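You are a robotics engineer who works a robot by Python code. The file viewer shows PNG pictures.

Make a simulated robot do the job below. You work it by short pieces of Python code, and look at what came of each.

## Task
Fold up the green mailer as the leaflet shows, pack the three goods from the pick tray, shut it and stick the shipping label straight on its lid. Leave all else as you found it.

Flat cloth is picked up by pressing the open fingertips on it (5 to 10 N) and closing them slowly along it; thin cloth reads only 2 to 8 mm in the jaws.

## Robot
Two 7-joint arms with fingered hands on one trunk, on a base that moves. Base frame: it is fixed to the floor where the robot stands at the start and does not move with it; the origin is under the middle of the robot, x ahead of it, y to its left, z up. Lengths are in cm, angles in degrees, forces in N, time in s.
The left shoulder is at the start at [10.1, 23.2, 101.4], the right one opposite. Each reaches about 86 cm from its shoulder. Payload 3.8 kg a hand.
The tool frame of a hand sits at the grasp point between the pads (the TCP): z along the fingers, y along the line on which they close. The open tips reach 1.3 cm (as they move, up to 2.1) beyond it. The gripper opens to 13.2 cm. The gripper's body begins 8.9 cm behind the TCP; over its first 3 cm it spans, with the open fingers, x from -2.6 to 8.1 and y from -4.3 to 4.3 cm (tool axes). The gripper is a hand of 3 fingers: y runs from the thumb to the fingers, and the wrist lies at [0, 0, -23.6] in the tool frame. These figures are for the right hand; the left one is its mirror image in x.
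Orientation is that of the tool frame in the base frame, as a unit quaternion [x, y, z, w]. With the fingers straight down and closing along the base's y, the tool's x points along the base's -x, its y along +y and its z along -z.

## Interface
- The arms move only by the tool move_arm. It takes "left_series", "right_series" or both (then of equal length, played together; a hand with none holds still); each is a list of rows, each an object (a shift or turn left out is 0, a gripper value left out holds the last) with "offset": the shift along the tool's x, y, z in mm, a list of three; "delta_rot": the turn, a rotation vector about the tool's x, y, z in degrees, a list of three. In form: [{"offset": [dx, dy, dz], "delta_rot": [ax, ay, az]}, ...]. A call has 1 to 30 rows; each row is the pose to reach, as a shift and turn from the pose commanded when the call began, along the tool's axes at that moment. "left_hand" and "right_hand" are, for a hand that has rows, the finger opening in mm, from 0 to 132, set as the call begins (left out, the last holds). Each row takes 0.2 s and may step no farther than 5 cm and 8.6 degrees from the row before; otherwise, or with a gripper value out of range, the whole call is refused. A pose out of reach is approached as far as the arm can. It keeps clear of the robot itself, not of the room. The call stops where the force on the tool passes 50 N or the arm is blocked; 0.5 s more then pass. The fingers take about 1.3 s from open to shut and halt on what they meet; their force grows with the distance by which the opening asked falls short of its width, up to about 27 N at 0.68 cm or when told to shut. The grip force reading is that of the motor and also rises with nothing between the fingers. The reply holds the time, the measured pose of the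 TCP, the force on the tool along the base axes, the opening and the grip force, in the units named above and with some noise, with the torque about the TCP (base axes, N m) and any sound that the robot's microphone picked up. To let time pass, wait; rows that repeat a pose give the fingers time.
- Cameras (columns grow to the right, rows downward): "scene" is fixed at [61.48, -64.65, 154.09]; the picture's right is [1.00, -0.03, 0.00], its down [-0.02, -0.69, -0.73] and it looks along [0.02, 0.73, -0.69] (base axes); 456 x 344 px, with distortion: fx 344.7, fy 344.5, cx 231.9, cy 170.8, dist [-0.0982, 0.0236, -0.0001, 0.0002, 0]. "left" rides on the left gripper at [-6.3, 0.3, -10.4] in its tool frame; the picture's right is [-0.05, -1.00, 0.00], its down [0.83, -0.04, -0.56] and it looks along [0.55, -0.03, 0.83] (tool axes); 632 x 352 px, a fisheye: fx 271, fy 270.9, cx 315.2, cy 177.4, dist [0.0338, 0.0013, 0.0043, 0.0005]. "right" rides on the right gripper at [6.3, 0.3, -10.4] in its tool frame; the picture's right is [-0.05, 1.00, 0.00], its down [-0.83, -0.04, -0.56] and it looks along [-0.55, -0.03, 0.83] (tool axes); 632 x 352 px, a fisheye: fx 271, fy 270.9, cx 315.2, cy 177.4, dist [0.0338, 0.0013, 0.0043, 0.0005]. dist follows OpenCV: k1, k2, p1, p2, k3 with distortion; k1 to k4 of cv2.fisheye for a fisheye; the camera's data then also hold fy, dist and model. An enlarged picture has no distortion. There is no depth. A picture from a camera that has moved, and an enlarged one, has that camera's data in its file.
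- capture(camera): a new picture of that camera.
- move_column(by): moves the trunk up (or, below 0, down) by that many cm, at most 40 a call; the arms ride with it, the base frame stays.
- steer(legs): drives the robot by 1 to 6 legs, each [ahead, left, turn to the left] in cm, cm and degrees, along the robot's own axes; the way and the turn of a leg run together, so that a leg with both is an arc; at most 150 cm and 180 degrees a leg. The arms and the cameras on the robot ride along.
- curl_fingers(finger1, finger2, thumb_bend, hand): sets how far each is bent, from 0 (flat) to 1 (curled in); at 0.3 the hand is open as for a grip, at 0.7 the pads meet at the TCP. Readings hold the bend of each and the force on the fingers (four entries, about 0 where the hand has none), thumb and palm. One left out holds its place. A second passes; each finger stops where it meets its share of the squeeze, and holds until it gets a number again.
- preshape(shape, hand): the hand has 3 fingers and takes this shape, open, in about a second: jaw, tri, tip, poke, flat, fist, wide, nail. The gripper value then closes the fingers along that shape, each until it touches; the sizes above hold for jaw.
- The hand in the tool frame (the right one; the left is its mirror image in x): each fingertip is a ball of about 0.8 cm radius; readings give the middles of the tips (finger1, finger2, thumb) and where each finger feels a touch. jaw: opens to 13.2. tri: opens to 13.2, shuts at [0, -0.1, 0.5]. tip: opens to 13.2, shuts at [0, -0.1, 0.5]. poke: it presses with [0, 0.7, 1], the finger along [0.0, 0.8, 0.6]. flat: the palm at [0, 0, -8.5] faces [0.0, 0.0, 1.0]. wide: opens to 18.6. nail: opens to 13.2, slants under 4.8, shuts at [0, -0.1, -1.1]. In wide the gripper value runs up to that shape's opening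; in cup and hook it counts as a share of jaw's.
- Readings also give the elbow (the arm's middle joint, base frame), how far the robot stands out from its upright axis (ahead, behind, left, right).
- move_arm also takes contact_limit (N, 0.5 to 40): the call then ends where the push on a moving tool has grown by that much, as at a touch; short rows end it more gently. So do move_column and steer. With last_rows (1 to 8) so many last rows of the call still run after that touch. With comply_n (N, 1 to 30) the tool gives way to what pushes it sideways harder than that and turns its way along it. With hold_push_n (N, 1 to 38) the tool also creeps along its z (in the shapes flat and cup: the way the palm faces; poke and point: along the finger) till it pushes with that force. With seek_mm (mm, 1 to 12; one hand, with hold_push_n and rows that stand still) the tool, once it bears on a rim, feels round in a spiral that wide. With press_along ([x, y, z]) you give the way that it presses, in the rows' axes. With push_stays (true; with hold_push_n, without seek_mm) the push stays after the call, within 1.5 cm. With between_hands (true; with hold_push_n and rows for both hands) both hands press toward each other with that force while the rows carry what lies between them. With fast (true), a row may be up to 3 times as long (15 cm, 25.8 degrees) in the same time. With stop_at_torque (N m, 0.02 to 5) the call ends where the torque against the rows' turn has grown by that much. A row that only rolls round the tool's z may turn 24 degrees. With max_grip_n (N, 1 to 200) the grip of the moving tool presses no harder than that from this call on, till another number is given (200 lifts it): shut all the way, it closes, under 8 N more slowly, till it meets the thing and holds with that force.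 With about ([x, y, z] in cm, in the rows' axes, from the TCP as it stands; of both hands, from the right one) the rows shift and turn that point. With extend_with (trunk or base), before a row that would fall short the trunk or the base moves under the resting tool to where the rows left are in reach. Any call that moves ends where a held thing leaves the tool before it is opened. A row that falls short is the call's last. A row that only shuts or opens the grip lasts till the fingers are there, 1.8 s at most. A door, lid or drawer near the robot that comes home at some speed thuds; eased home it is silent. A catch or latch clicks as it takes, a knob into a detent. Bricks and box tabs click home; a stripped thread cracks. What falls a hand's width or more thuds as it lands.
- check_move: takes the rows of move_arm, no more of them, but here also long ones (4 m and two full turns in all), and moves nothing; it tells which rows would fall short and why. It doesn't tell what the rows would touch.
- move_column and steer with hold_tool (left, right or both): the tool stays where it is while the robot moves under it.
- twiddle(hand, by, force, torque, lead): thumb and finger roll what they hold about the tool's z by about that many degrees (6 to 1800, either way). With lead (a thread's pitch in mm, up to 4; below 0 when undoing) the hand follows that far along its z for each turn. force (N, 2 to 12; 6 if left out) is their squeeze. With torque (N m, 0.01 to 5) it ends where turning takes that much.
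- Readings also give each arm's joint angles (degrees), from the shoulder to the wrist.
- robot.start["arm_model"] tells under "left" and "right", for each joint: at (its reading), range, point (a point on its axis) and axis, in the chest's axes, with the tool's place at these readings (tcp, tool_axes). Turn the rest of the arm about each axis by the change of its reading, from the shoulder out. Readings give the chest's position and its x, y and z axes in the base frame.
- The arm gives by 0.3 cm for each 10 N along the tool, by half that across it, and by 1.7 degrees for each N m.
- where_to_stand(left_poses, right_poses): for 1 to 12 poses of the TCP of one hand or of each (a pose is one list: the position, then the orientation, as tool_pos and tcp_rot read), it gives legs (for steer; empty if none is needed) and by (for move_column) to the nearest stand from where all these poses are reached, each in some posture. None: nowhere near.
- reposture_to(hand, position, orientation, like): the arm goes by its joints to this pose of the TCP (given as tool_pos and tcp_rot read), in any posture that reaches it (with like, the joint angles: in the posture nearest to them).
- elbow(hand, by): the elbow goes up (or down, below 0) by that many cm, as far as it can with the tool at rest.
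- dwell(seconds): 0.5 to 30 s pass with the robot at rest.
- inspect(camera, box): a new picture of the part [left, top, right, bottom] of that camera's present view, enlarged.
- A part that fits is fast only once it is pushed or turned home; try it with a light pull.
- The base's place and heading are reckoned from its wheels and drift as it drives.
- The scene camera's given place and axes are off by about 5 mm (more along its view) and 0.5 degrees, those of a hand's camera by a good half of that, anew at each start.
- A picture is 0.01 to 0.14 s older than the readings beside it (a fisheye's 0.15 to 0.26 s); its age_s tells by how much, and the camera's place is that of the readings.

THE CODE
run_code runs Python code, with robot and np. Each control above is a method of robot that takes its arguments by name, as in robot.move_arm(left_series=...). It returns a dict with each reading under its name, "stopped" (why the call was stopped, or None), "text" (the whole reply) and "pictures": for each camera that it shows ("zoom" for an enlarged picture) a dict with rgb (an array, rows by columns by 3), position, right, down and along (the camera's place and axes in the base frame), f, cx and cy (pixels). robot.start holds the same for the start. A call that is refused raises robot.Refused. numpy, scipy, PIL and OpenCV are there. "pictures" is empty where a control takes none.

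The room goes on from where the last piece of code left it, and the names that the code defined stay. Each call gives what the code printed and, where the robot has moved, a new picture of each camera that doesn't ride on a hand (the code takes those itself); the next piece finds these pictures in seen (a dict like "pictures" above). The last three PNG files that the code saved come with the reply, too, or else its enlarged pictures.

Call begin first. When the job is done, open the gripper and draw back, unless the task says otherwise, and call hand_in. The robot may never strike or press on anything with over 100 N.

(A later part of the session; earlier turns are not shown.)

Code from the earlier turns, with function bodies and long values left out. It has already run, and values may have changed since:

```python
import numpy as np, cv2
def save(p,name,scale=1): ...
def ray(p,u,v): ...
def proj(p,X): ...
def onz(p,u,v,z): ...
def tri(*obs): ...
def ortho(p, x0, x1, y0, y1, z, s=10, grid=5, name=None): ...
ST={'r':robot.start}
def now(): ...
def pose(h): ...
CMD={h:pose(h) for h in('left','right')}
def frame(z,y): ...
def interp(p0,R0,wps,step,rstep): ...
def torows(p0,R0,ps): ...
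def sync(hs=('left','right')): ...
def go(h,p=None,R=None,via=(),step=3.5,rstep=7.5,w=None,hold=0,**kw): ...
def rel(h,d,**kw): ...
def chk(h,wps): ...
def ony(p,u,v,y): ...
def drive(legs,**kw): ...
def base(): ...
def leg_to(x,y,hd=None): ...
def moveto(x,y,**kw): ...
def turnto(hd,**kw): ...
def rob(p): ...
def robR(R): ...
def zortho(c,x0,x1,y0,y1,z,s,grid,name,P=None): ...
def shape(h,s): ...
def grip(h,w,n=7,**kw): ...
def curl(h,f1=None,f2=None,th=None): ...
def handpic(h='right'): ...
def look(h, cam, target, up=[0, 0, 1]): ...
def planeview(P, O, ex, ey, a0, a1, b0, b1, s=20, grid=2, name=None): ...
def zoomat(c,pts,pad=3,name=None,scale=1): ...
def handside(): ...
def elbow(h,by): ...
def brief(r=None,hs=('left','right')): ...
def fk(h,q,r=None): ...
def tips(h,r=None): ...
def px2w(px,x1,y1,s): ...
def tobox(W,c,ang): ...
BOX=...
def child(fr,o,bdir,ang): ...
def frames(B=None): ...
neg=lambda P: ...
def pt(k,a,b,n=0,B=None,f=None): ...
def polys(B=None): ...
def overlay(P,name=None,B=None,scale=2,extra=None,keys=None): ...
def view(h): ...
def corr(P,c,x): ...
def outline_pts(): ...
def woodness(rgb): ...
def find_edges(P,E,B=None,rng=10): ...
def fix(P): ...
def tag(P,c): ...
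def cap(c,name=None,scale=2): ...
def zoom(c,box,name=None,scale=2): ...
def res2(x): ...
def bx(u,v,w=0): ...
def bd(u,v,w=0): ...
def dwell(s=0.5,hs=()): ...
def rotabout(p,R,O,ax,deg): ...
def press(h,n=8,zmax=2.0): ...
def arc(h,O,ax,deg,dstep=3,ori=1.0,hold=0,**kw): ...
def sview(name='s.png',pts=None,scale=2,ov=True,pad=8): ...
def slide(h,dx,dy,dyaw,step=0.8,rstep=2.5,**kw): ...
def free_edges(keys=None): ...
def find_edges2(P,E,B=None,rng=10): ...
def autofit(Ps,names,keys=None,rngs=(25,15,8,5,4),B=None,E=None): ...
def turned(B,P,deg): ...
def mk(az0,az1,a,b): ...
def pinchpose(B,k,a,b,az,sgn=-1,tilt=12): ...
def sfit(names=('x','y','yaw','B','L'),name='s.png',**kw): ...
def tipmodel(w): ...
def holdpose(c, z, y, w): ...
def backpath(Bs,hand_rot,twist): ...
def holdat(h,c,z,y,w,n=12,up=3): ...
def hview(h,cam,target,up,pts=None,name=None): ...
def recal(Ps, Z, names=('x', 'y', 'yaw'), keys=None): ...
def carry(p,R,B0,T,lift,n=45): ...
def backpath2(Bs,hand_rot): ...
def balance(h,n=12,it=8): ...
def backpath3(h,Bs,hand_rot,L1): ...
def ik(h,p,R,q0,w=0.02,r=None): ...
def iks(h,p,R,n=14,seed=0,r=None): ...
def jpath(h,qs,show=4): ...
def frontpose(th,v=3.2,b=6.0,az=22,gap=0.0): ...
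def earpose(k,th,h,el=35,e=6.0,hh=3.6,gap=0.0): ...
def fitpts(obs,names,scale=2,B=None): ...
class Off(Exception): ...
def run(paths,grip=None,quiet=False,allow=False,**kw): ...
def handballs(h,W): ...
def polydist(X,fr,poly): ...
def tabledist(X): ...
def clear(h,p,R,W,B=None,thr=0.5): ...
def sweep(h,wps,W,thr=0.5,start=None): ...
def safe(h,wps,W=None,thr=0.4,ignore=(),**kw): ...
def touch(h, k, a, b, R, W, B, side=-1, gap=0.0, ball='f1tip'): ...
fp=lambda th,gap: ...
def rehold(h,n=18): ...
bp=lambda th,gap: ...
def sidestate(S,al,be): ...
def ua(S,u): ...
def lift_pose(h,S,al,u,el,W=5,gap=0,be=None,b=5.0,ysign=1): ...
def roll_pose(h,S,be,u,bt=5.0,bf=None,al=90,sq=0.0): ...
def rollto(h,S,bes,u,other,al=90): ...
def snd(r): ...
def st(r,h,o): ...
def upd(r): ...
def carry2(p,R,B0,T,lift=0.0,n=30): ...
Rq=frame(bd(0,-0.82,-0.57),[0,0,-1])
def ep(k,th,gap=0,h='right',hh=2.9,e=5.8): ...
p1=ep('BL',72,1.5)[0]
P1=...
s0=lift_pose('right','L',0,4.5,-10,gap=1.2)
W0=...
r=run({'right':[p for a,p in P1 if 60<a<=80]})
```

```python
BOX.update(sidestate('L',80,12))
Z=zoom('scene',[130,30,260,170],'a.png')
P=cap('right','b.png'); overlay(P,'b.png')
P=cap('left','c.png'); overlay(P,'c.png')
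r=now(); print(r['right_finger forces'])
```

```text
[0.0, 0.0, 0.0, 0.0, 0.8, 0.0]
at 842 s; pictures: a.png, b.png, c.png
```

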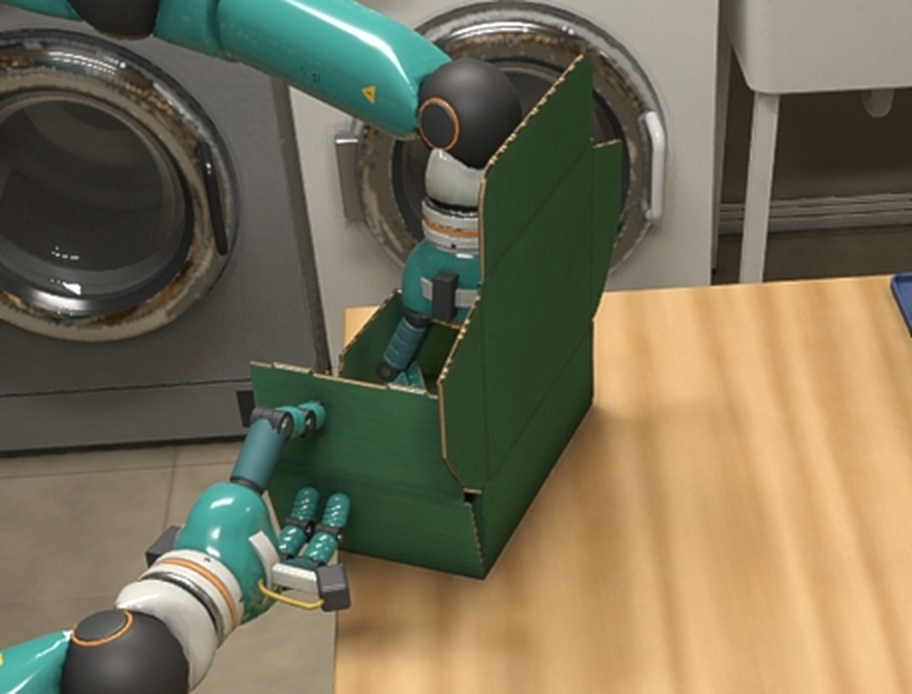

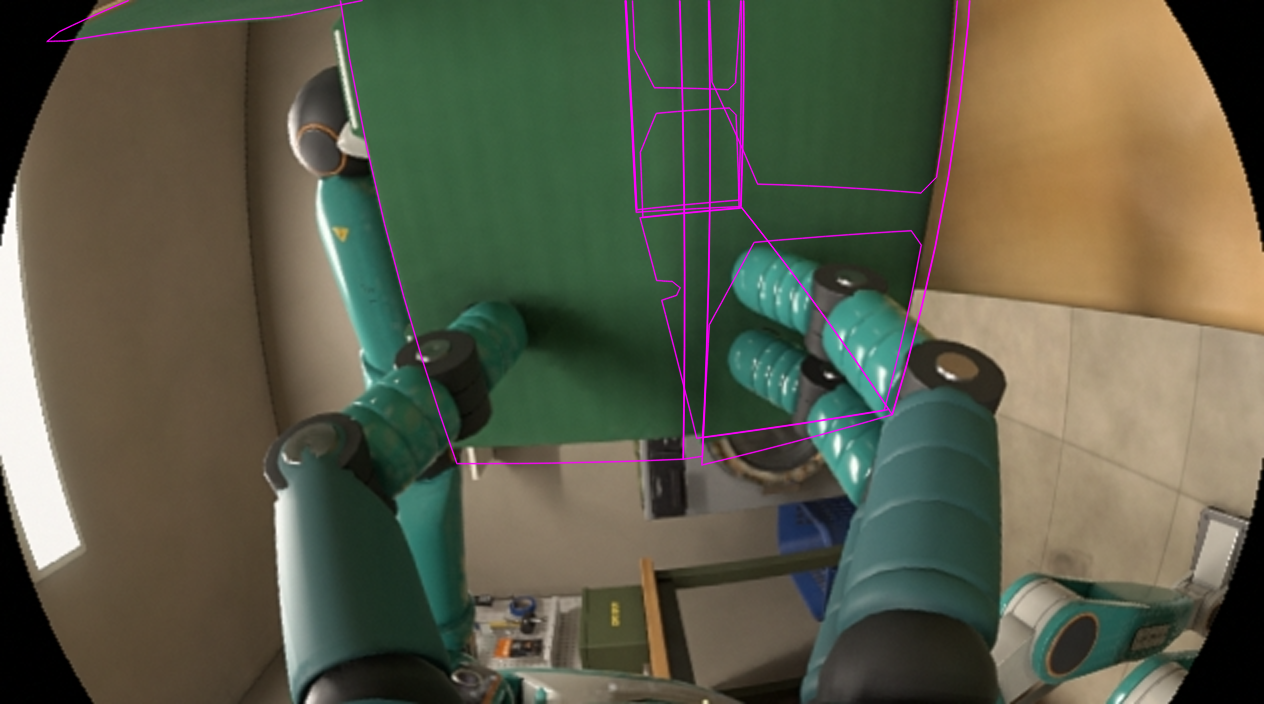

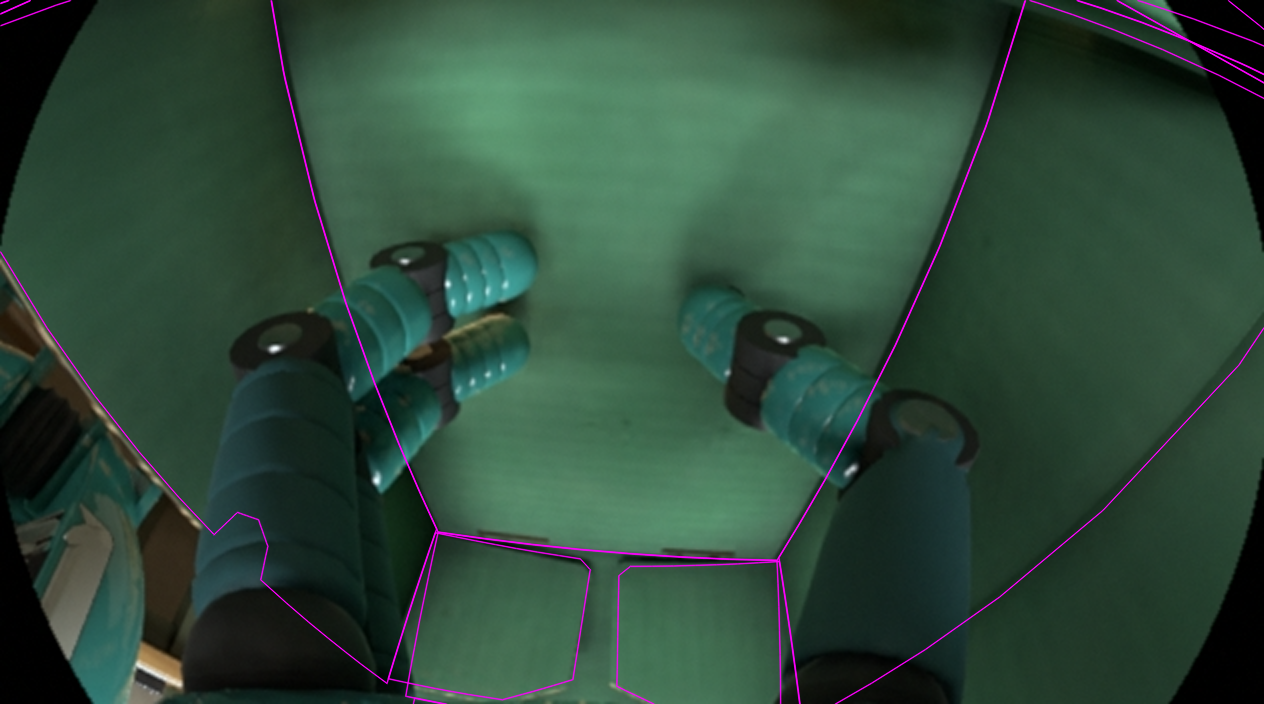

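```python
ws=[roll_pose('right','L',be,1.8) for be in [12,26,40,54,68,82,96,110,124,138,152]]
print(robot.check_move(right_series=torows(*CMD['right'],[(p,R) for p,R,W in ws]))['text'])
for p,R,W in ws: print(p.round(1),R.apply([0,0,1]).round(2),round(W,1))
ST['Wright']=-9
rollto('right','L',[12,26,40,54,68,82],1.8,'left')
Z=zoom('scene',[130,30,260,170],'a.png')
P=cap('left','c.png'); overlay(P,'c.png')
```

```text
every row is in reach
right fingertips at the last pose, as now bent (base frame): [[44.1, 28.2, 83.5], [41.9, 29.2, 83.4], [45.6, 34.9, 84.0]]
[43.4 29.6 89.8] [ 0.38  0.91 -0.15] 5.7
[43.7 30.2 89.7] [ 0.36  0.88 -0.31] 5.9
[43.9 30.8 89.5] [ 0.34  0.82 -0.47] 6.1
[44.1 31.3 89.1] [ 0.31  0.74 -0.6 ] 6.1
[44.3 31.8 88.5] [ 0.27  0.65 -0.71] 6.1
[44.5 32.1 87.8] [ 0.23  0.55 -0.8 ] 6.0
[44.5 32.3 87.1] [ 0.19  0.46 -0.87] 5.8
[44.6 32.3 86.3] [ 0.15  0.36 -0.92] 5.4
[44.5 32.2 85.5] [ 0.11  0.26 -0.96] 4.8
[44.4 32.  84.8] [ 0.06  0.16 -0.99] 4.0
[44.3 31.7 84.2] [ 0.03  0.06 -1.  ] 3.1
12 W 5.67 5.78 [0.2, 0.9, 0.0, 0.1, 0.5, 0.0] [-0.7, -1.6, 0.1] hold [0.7, -0.6, 15.4] []
26 W 5.91 5.63 [0.0, 1.0, 0.0, 0.0, 1.3, 0.0] [-0.9, -2.0, 1.2] hold [1.2, 0.0, 15.1] []
40 W 6.06 6.15 [0.0, 0.0, 0.1, 0.0, 2.2, 0.1] [0.0, -2.0, 1.9] hold [0.5, 0.1, 15.0] []
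54 W 6.1 6.09 [0.0, 0.0, 0.0, 0.0, 2.2, 0.1] [-1.1, -0.7, 1.1] hold [1.5, -0.7, 15.2] []
68 W 6.11 6.1 [0.0, 0.1, 0.1, 0.0, 2.3, 0.0] [-0.8, 0.3, 1.6] hold [1.6, -0.2, 15.1] []
82 W 6.03 5.99 [0.0, 0.0, 0.0, 0.0, 1.8, 0.1] [0.7, 0.5, 1.9] hold [-0.1, 0.5, 15.3] []
at 849 s; pictures: scene, a.png, c.png
```

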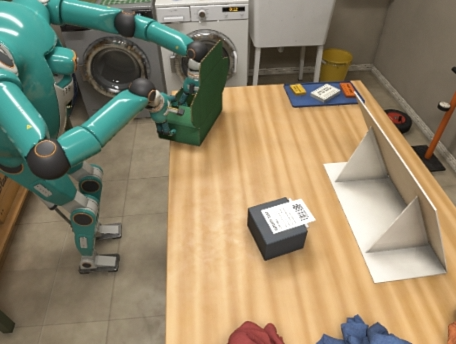

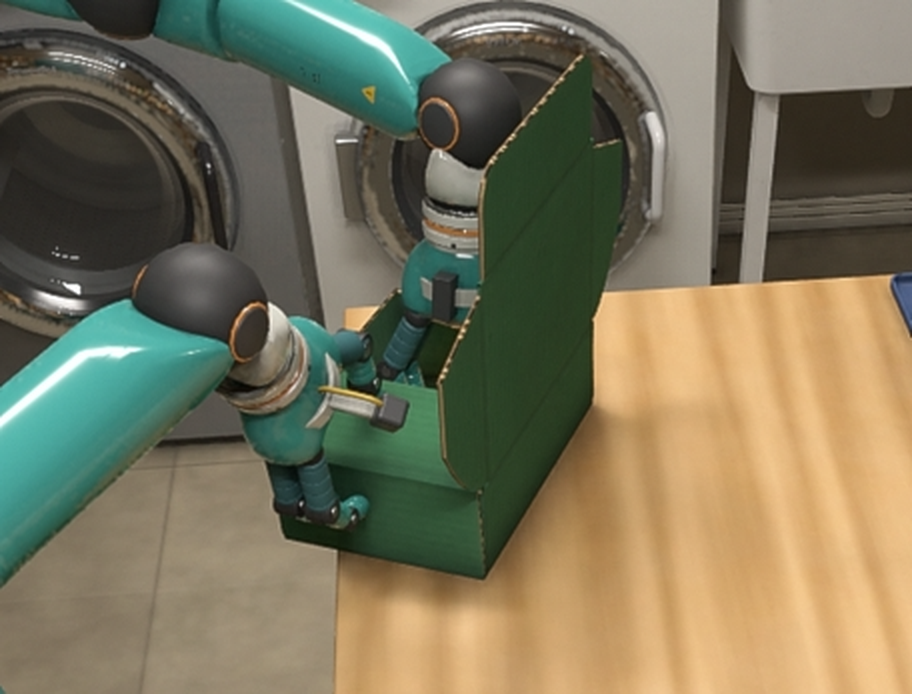

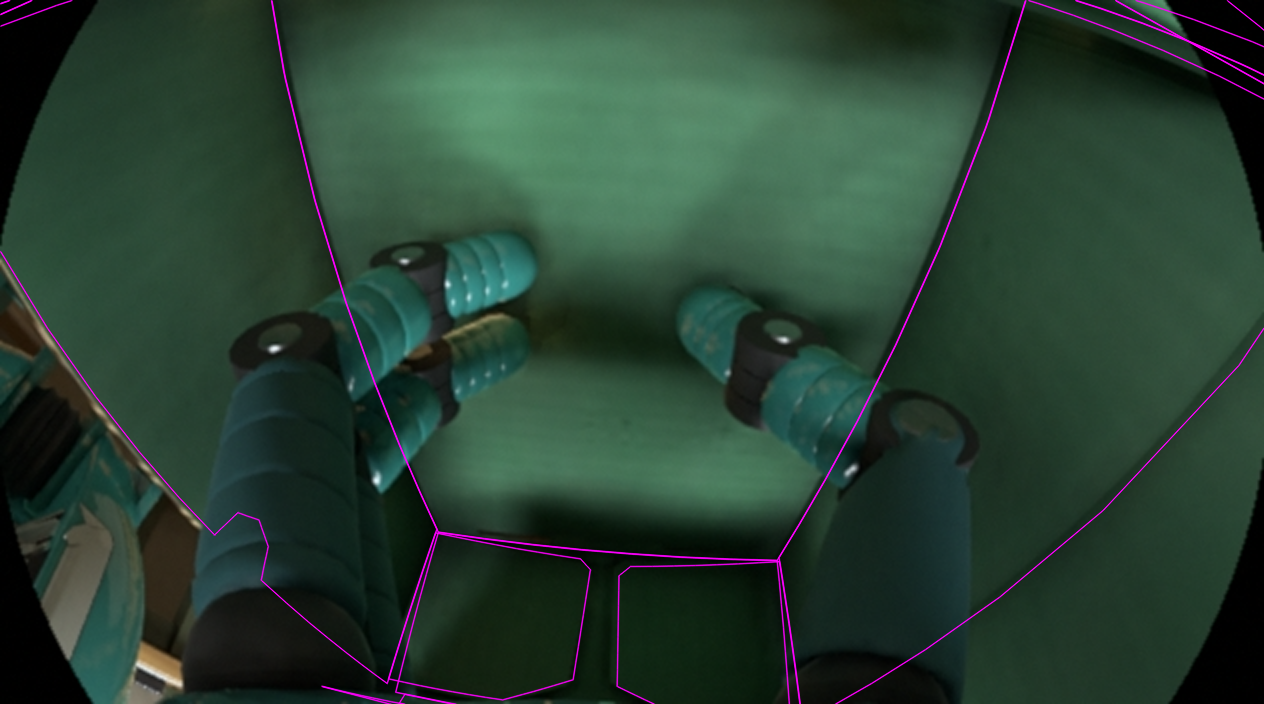

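```python
rollto('right','L',[96,110,124,138,152],1.8,'left')
Z=zoom('scene',[130,30,260,170],'a.png')
P=cap('left','c.png'); overlay(P,'c.png')
P=cap('right','b.png'); overlay(P,'b.png')
```

```text
96 W 5.78 6.04 [0.1, 0.1, 0.0, 0.0, 2.1, 0.0] [-0.8, 0.0, 1.6] hold [1.1, -0.3, 14.8] []
110 W 5.35 5.4 [0.1, 0.1, 0.0, 0.0, 1.5, 0.0] [-0.4, 0.4, 1.2] hold [0.2, 0.4, 15.8] []
124 W 4.76 4.56 [1.7, 1.7, 0.0, 0.0, 2.6, 0.0] [0.5, -1.2, 3.0] hold [2.0, 0.3, 15.1] []
138 W 4.01 3.79 [2.3, 2.3, 0.1, 0.1, 3.2, 0.0] [-0.9, -0.7, 3.7] hold [0.9, -0.2, 14.9] []
152 W 3.1 2.58 [4.2, 4.2, 0.0, 0.0, 3.4, 0.0] [-2.9, -4.3, 3.3] hold [0.6, 0.6, 14.3] []
at 854 s; pictures: scene, a.png, c.png, b.png
```

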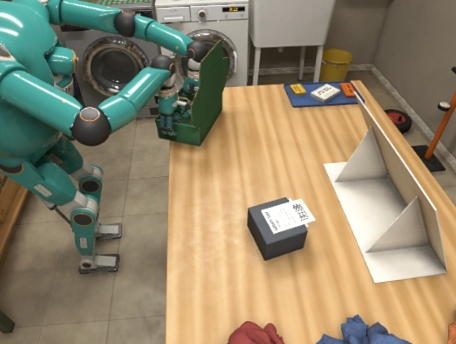

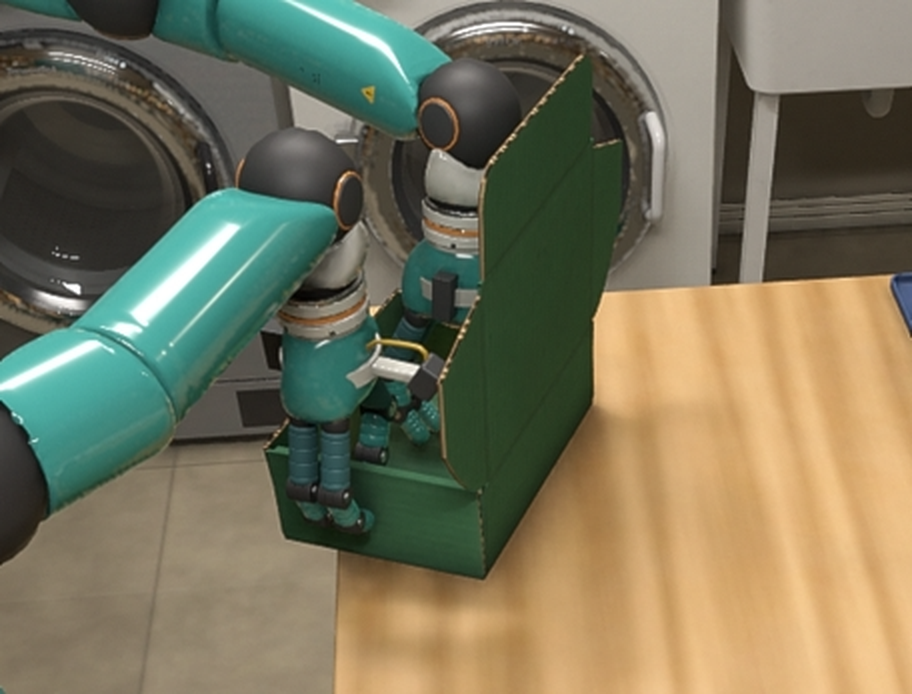

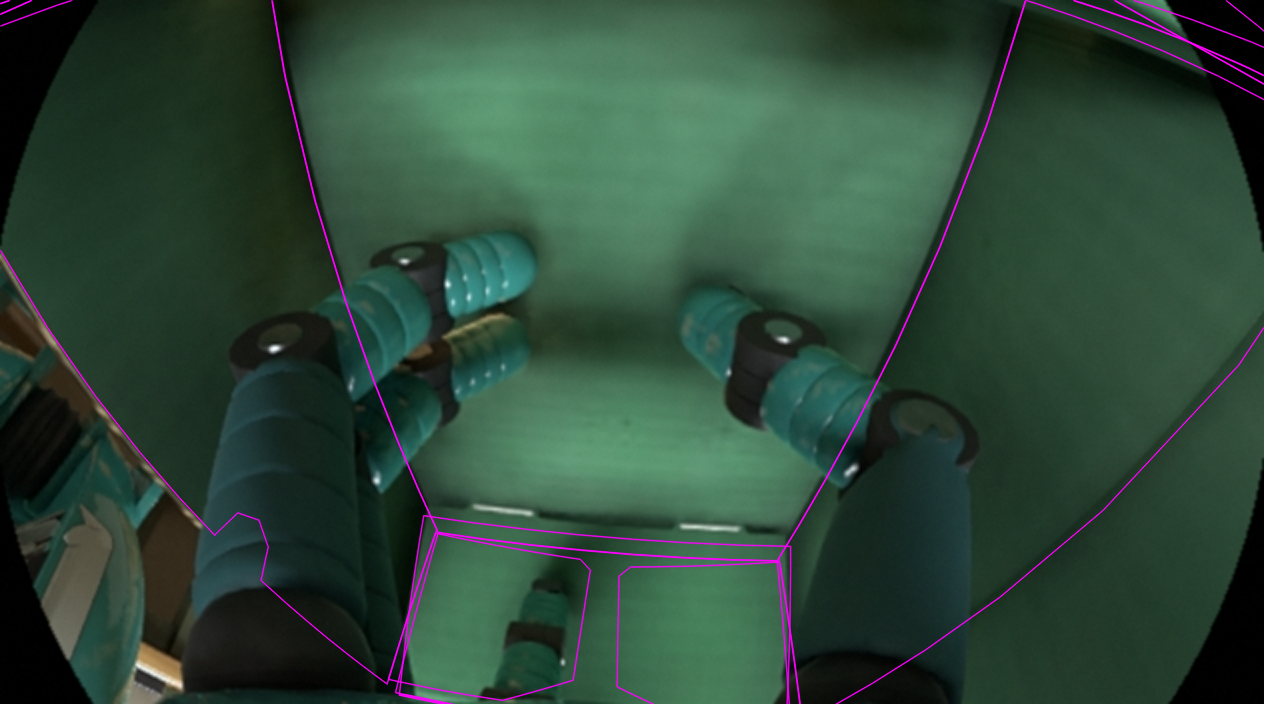

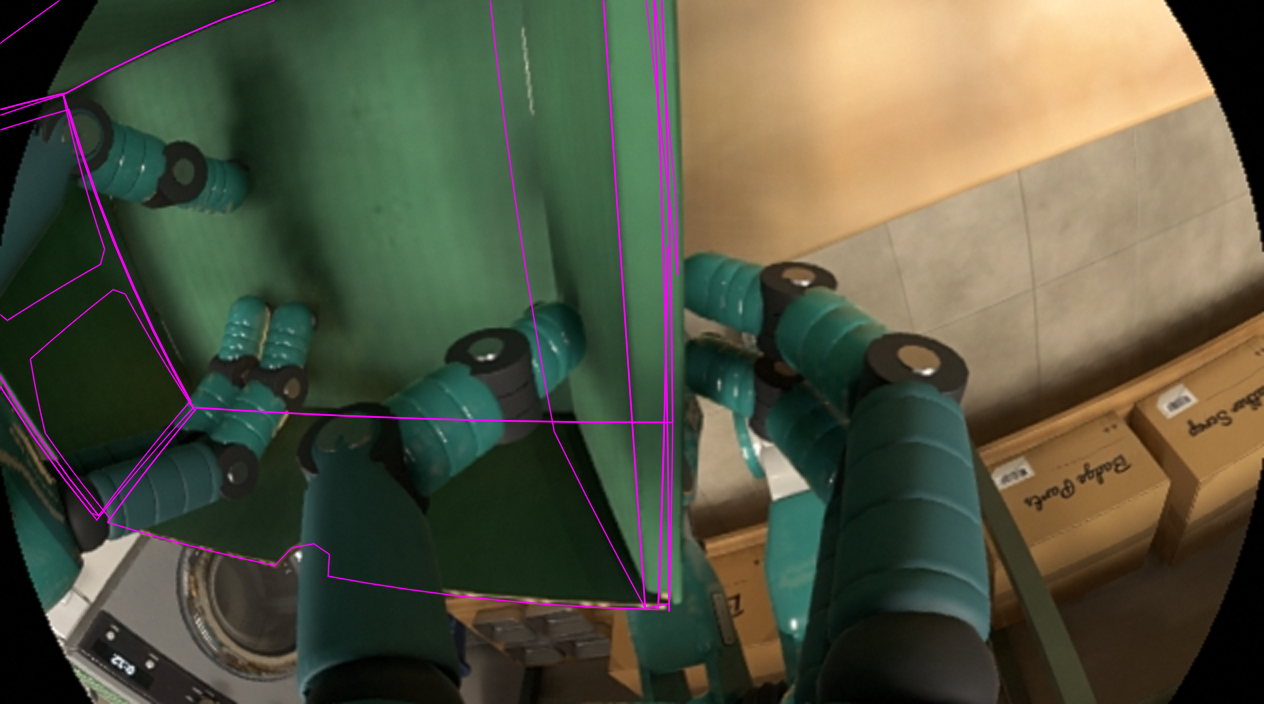

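```python
h='right'; Rv=frame([0,0,-1],bd(0,1))
print(CMD[h][0], bx(1.5,11.5,4.6))
for v,w,W in [(10.9,4.3,22),(11.2,4.5,15),(11.45,4.65,9)]:
    ps=interp(*CMD[h],[(bx(1.6,v,w),Rv)],0.4,3)
    r=run({h:ps+[ps[-1]]*2},grip={h:W},quiet=True,max_grip_n=12)
    print(W,r['right_width'],r['right_finger forces'],r['right_force'],r['left_force'],[l for l in r['text'].split('\n') if 'heard' in l.lower()])
r=grip(h,0,n=6,max_grip_n=12)
print(r['right_width'],r['right_finger forces'],r['right_force'],r['left_force'],[l for l in r['text'].split('\n') if 'heard' in l.lower()])
P=cap('left','c.png'); 
P=cap('right','b.png'); 
```

```text
[44.28 31.66 84.16] [44.07 30.39 84.7 ]
22 2.09 [0.2, 0.3, 0.0, 0.0, 2.8, 0.0] [-0.6, 2.4, 1.9] [1.8, -1.0, 14.3] []
  NOTE> stopped in row 2 (right hand): the held thing left the tool; the commanded pose is now the measured one
r p [44.27 30.92 84.63] z [ 0.    0.01 -1.  ] y [-0.39 -0.92 -0.01] F [2.0, 0.9, -0.4] w 2.12 g 11.8
STOPPED stopped in row 2 (right hand): the held thing left the tool; the commanded pose is now the measured one
   elb [28.82, 5.06, 106.84] q [74.1, 49.9, -55.3, 98.2, -105.5, 94.1, -3.0]
Traceback (most recent call last):
  File "code120", line 5, in <module>
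    r=run({h:ps+[ps[-1]]*2},grip={h:W},quiet=True,max_grip_n=12)
  File "code92", line 9, in run
    brief(r,[h]); raise Off('%s did not arrive'%h)
                  ^^^^^^^^^^^^^^^^^^^^^^^^^^^^^^^^
Off: right did not arrive
at 856 s; pictures: scene
```

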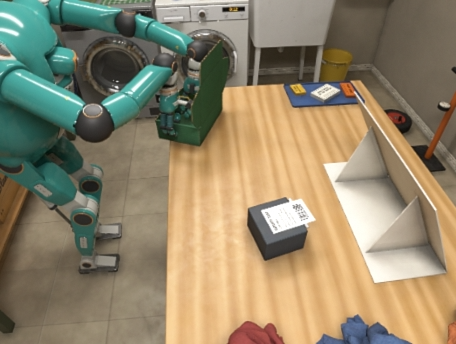

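```python
r=now(); print(r['right_width'],r['right_finger forces'],r['right_force'],r['left_force'])
P=cap('left','c.png'); 
P=cap('right','b.png'); 
Z=zoom('scene',[130,70,230,150],'a.png')
```

```text
2.12 [3.9, 4.1, 0.0, 0.0, 8.5, 0.0] [2.0, 0.9, -0.4] [-0.5, -1.3, 2.9]
at 856 s; pictures: c.png, b.png, a.png
```

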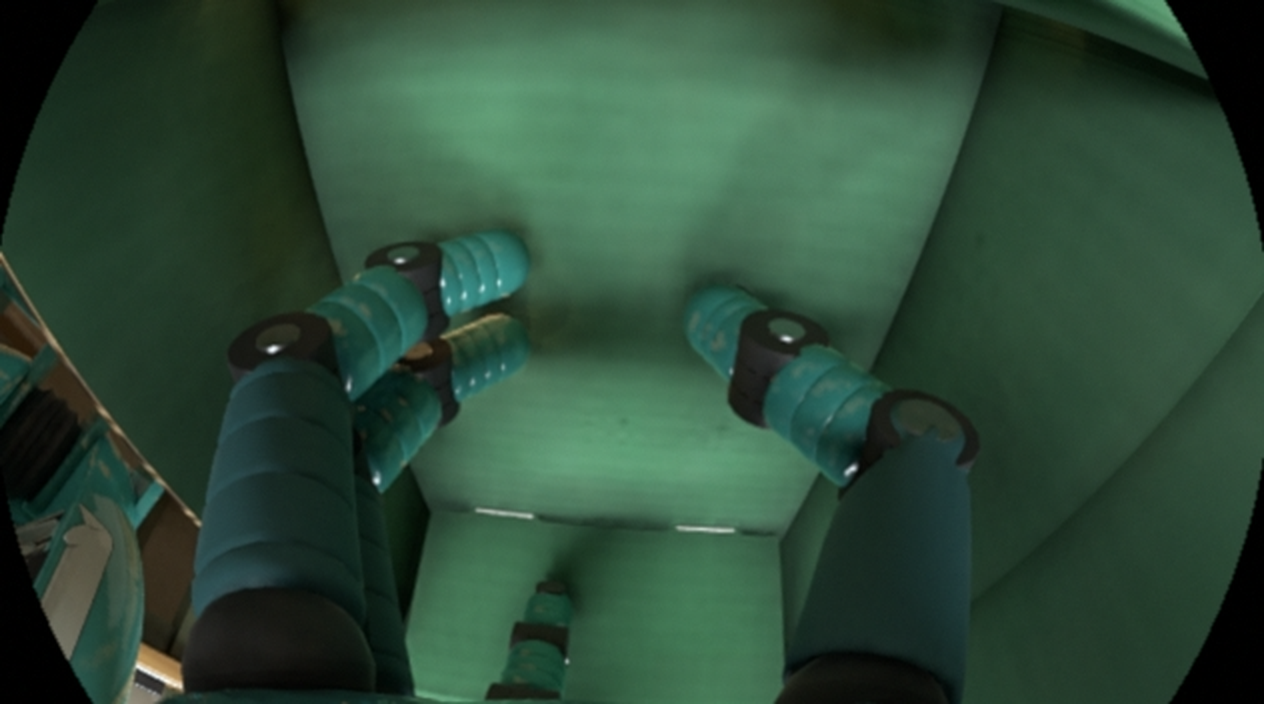

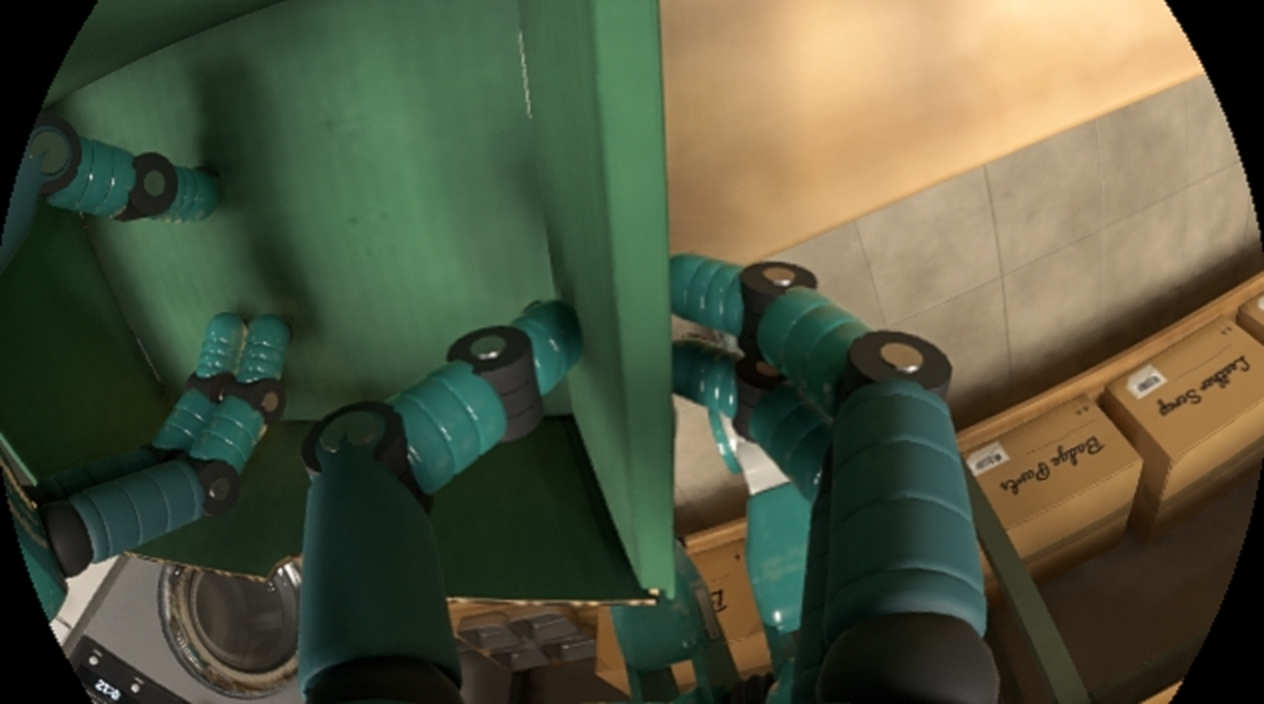

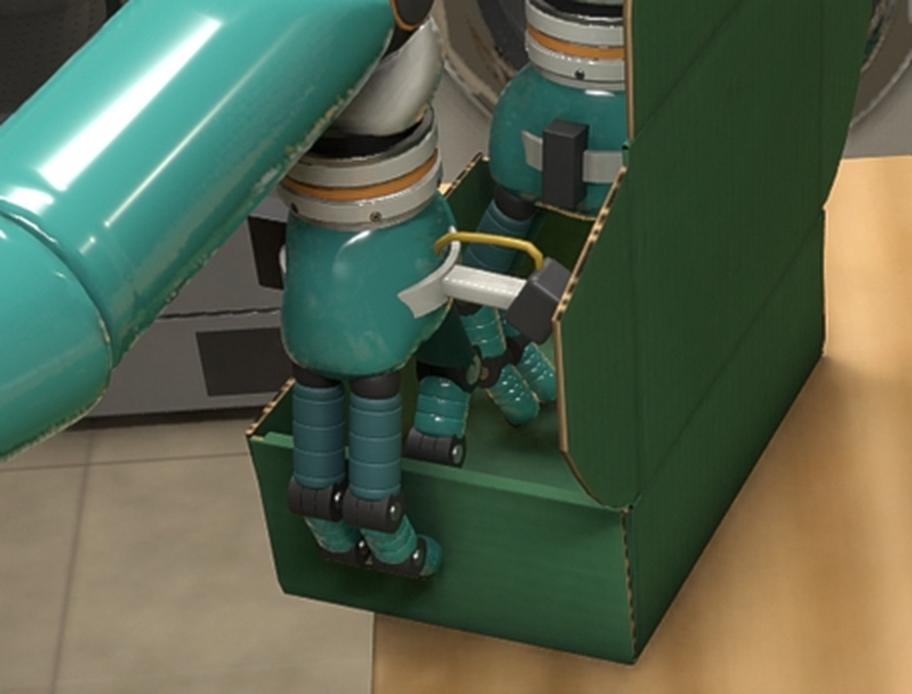

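```python
sync(); rehold('left',14)
h='right'
ps=interp(*CMD[h],[(bx(1.6,11.3,4.7),Rv)],0.2,3)
r=run({h:ps+[ps[-1]]*5},grip={h:0},quiet=True,max_grip_n=14,allow=True)
print(r['right_width'],r['right_finger forces'],r['right_force'],r['left_force'],r['stopped'],[l for l in r['text'].split('\n') if 'heard' in l.lower()])
P=cap('left','c.png'); 
P=cap('right','b.png'); 
```

```text
left hold [5.2, 0.0, 0.0, 0.0, 5.5, 0.0] [-0.2, 0.8, 10.5]
1.86 [4.2, 4.4, 0.1, 0.0, 12.8, 0.0] [2.4, 4.1, -2.0] [-1.6, -1.0, 9.8] None []
at 862 s; pictures: scene, c.png, b.png
```

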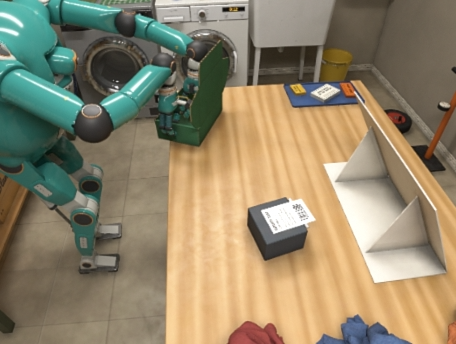

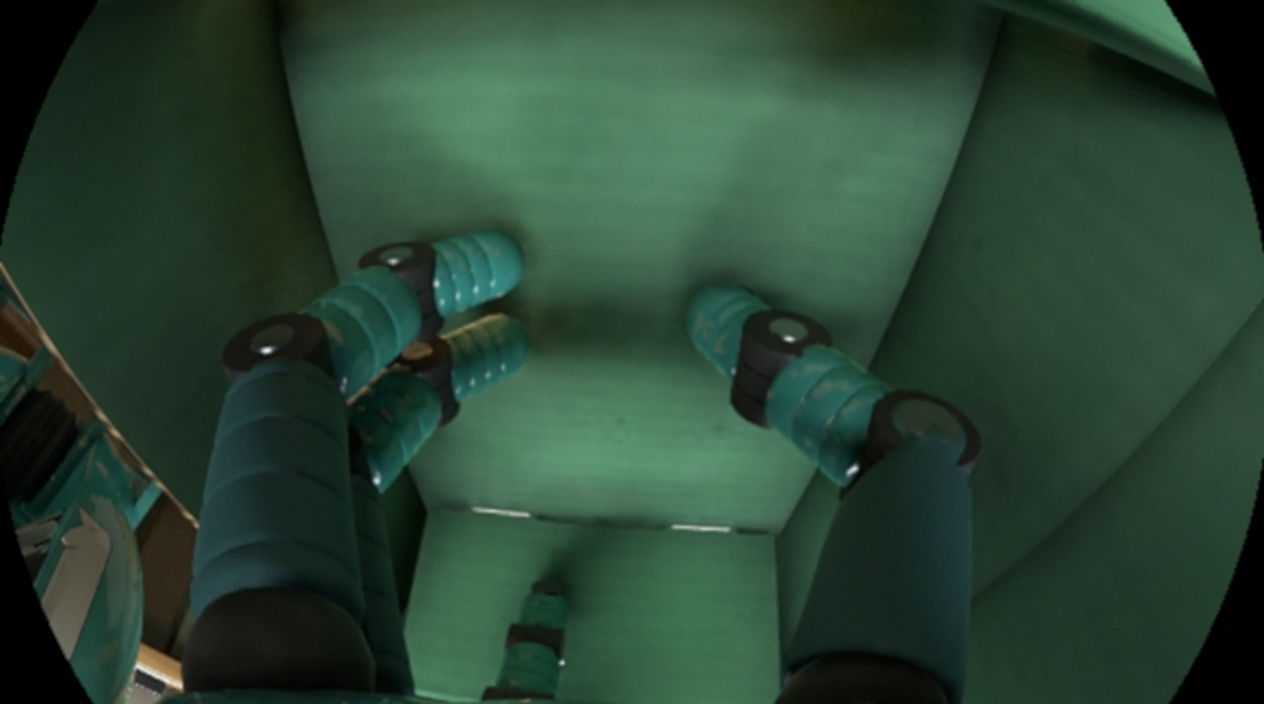

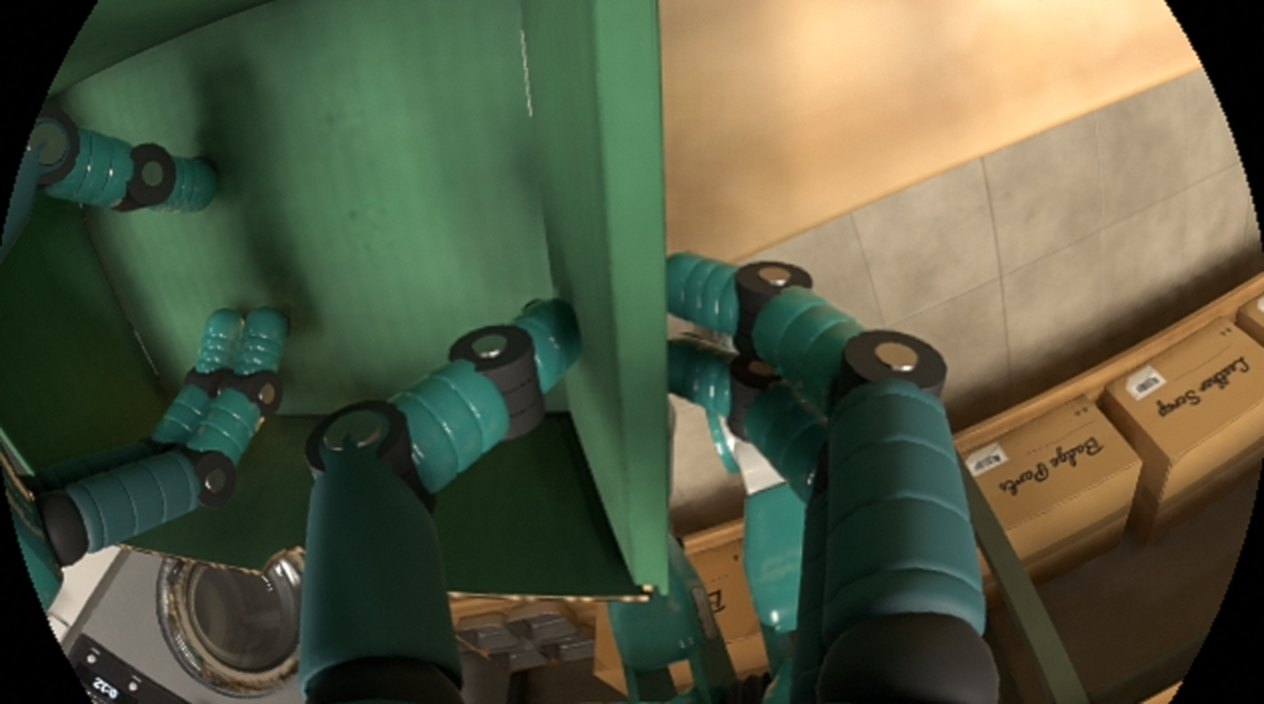

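```python
h='right'
def rep(r,h='right',o='left'): print(r[h+'_width'],r[h+'_finger forces'],r[h+'_force'],'other',r[o+'_force'],r['stopped'],[l for l in r['text'].split('\n') if 'heard' in l.lower()])
r=run({h:[CMD[h]]*5},grip={h:50},quiet=True,allow=True); rep(r)
P=cap('left','c.png'); 
P=cap('right','a.png'); overlay(P,'a.png')
r=go(h,bx(1.3,11.3,4.6),Rv,quiet=True)
r=grip(h,0,n=8,max_grip_n=12,allow=True,quiet=True); rep(r)
P=cap('right','b.png'); 
```

```text
4.9 [0.1, 0.1, 0.0, 0.0, 1.1, 0.0] [0.7, 1.4, 0.9] other [-0.5, -1.0, 10.0] None []
1.94 [7.0, 4.7, 0.1, 0.1, 6.1, 0.0] [-2.7, -5.2, 0.9] other [1.9, 1.3, 9.5] None []
at 869 s; pictures: scene, c.png, a.png, b.png
```

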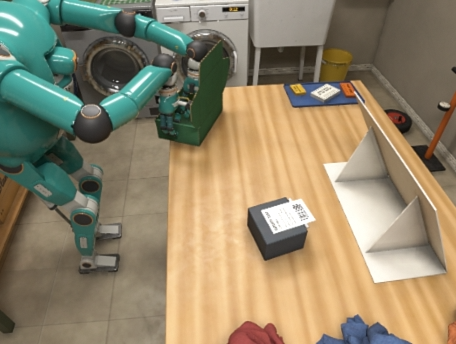

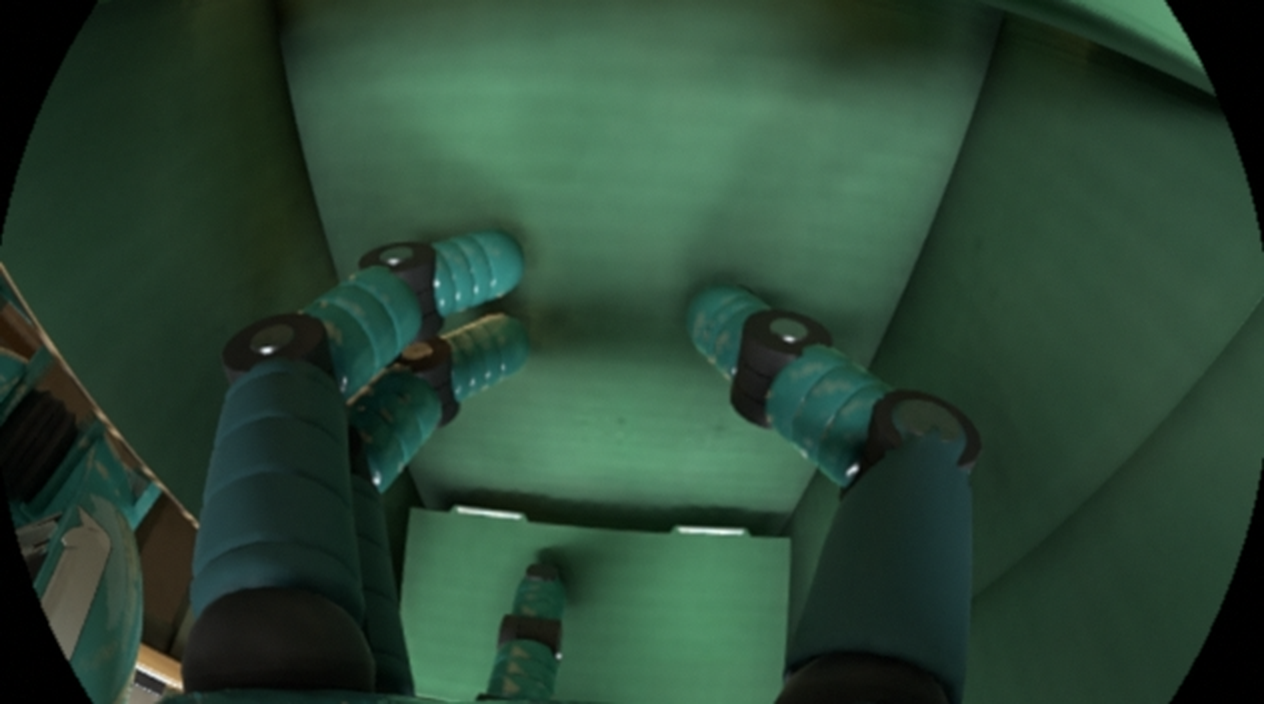

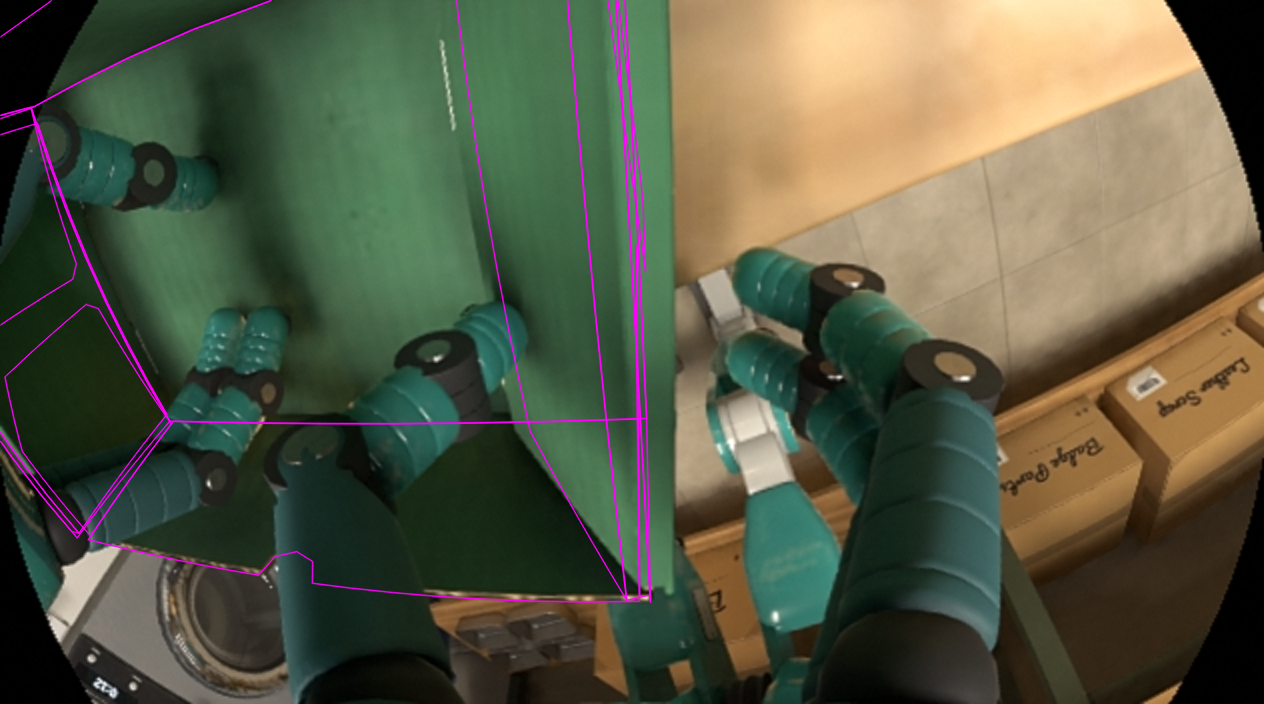

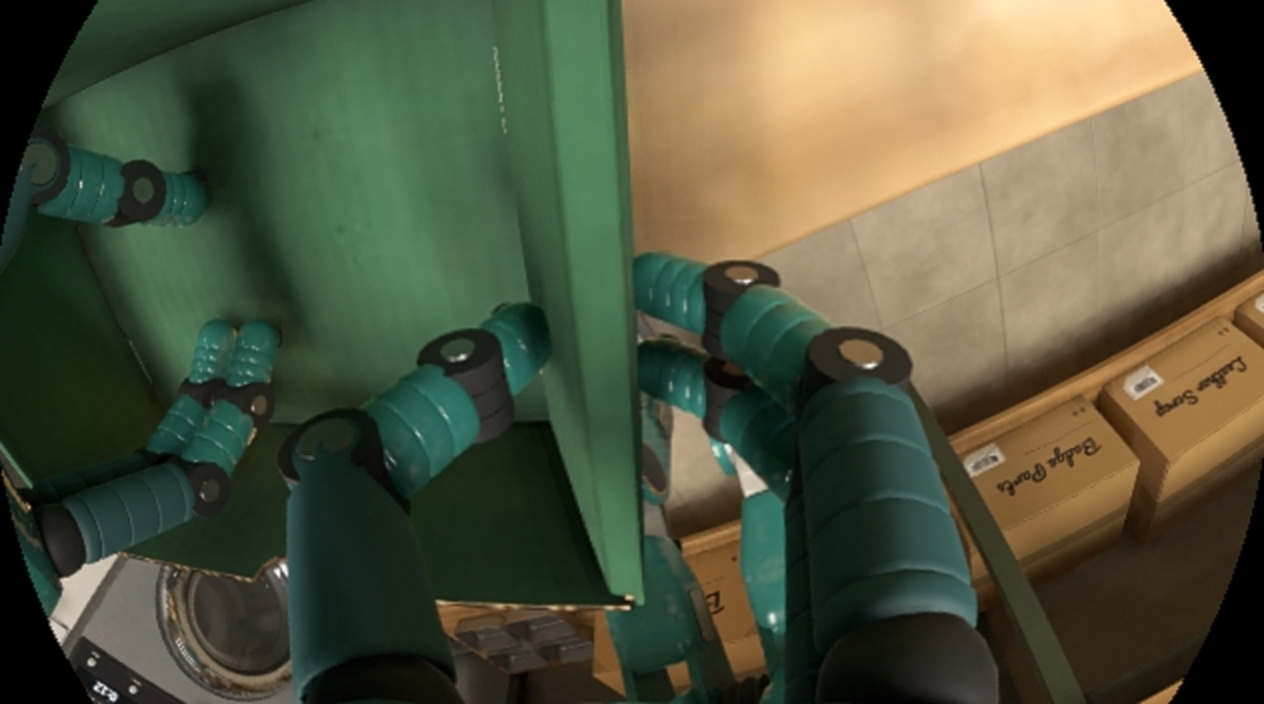

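```python
h='right'
r=run({h:[CMD[h]]*5},grip={h:62},quiet=True,allow=True); rep(r)
r=go(h,bx(1.3,11.0,2.6),Rv,quiet=True,step=0.7); rep(r)
ps=interp(*CMD[h],[(bx(1.3,11.5,3.3),Rv)],0.12,3)
r=run({h:ps+[ps[-1]]*3},grip={h:0},quiet=True,max_grip_n=18,allow=True); rep(r)
P=cap('left','c.png'); 
P=cap('right','b.png'); 
```

```text
6.91 [0.0, 0.0, 0.0, 0.0, 1.1, 0.0] [0.3, 0.6, -0.6] other [-0.7, 1.0, 9.9] None []
6.97 [0.0, 0.0, 0.0, 0.0, 0.3, 0.1] [0.6, -0.2, 0.2] other [1.3, 0.6, 9.8] None []
3.04 [2.6, 3.3, 0.0, 0.0, 1.1, 0.1] [-1.9, -4.4, 0.1] other [-0.3, 1.0, 10.6] None []
at 876 s; pictures: scene, c.png, b.png
```

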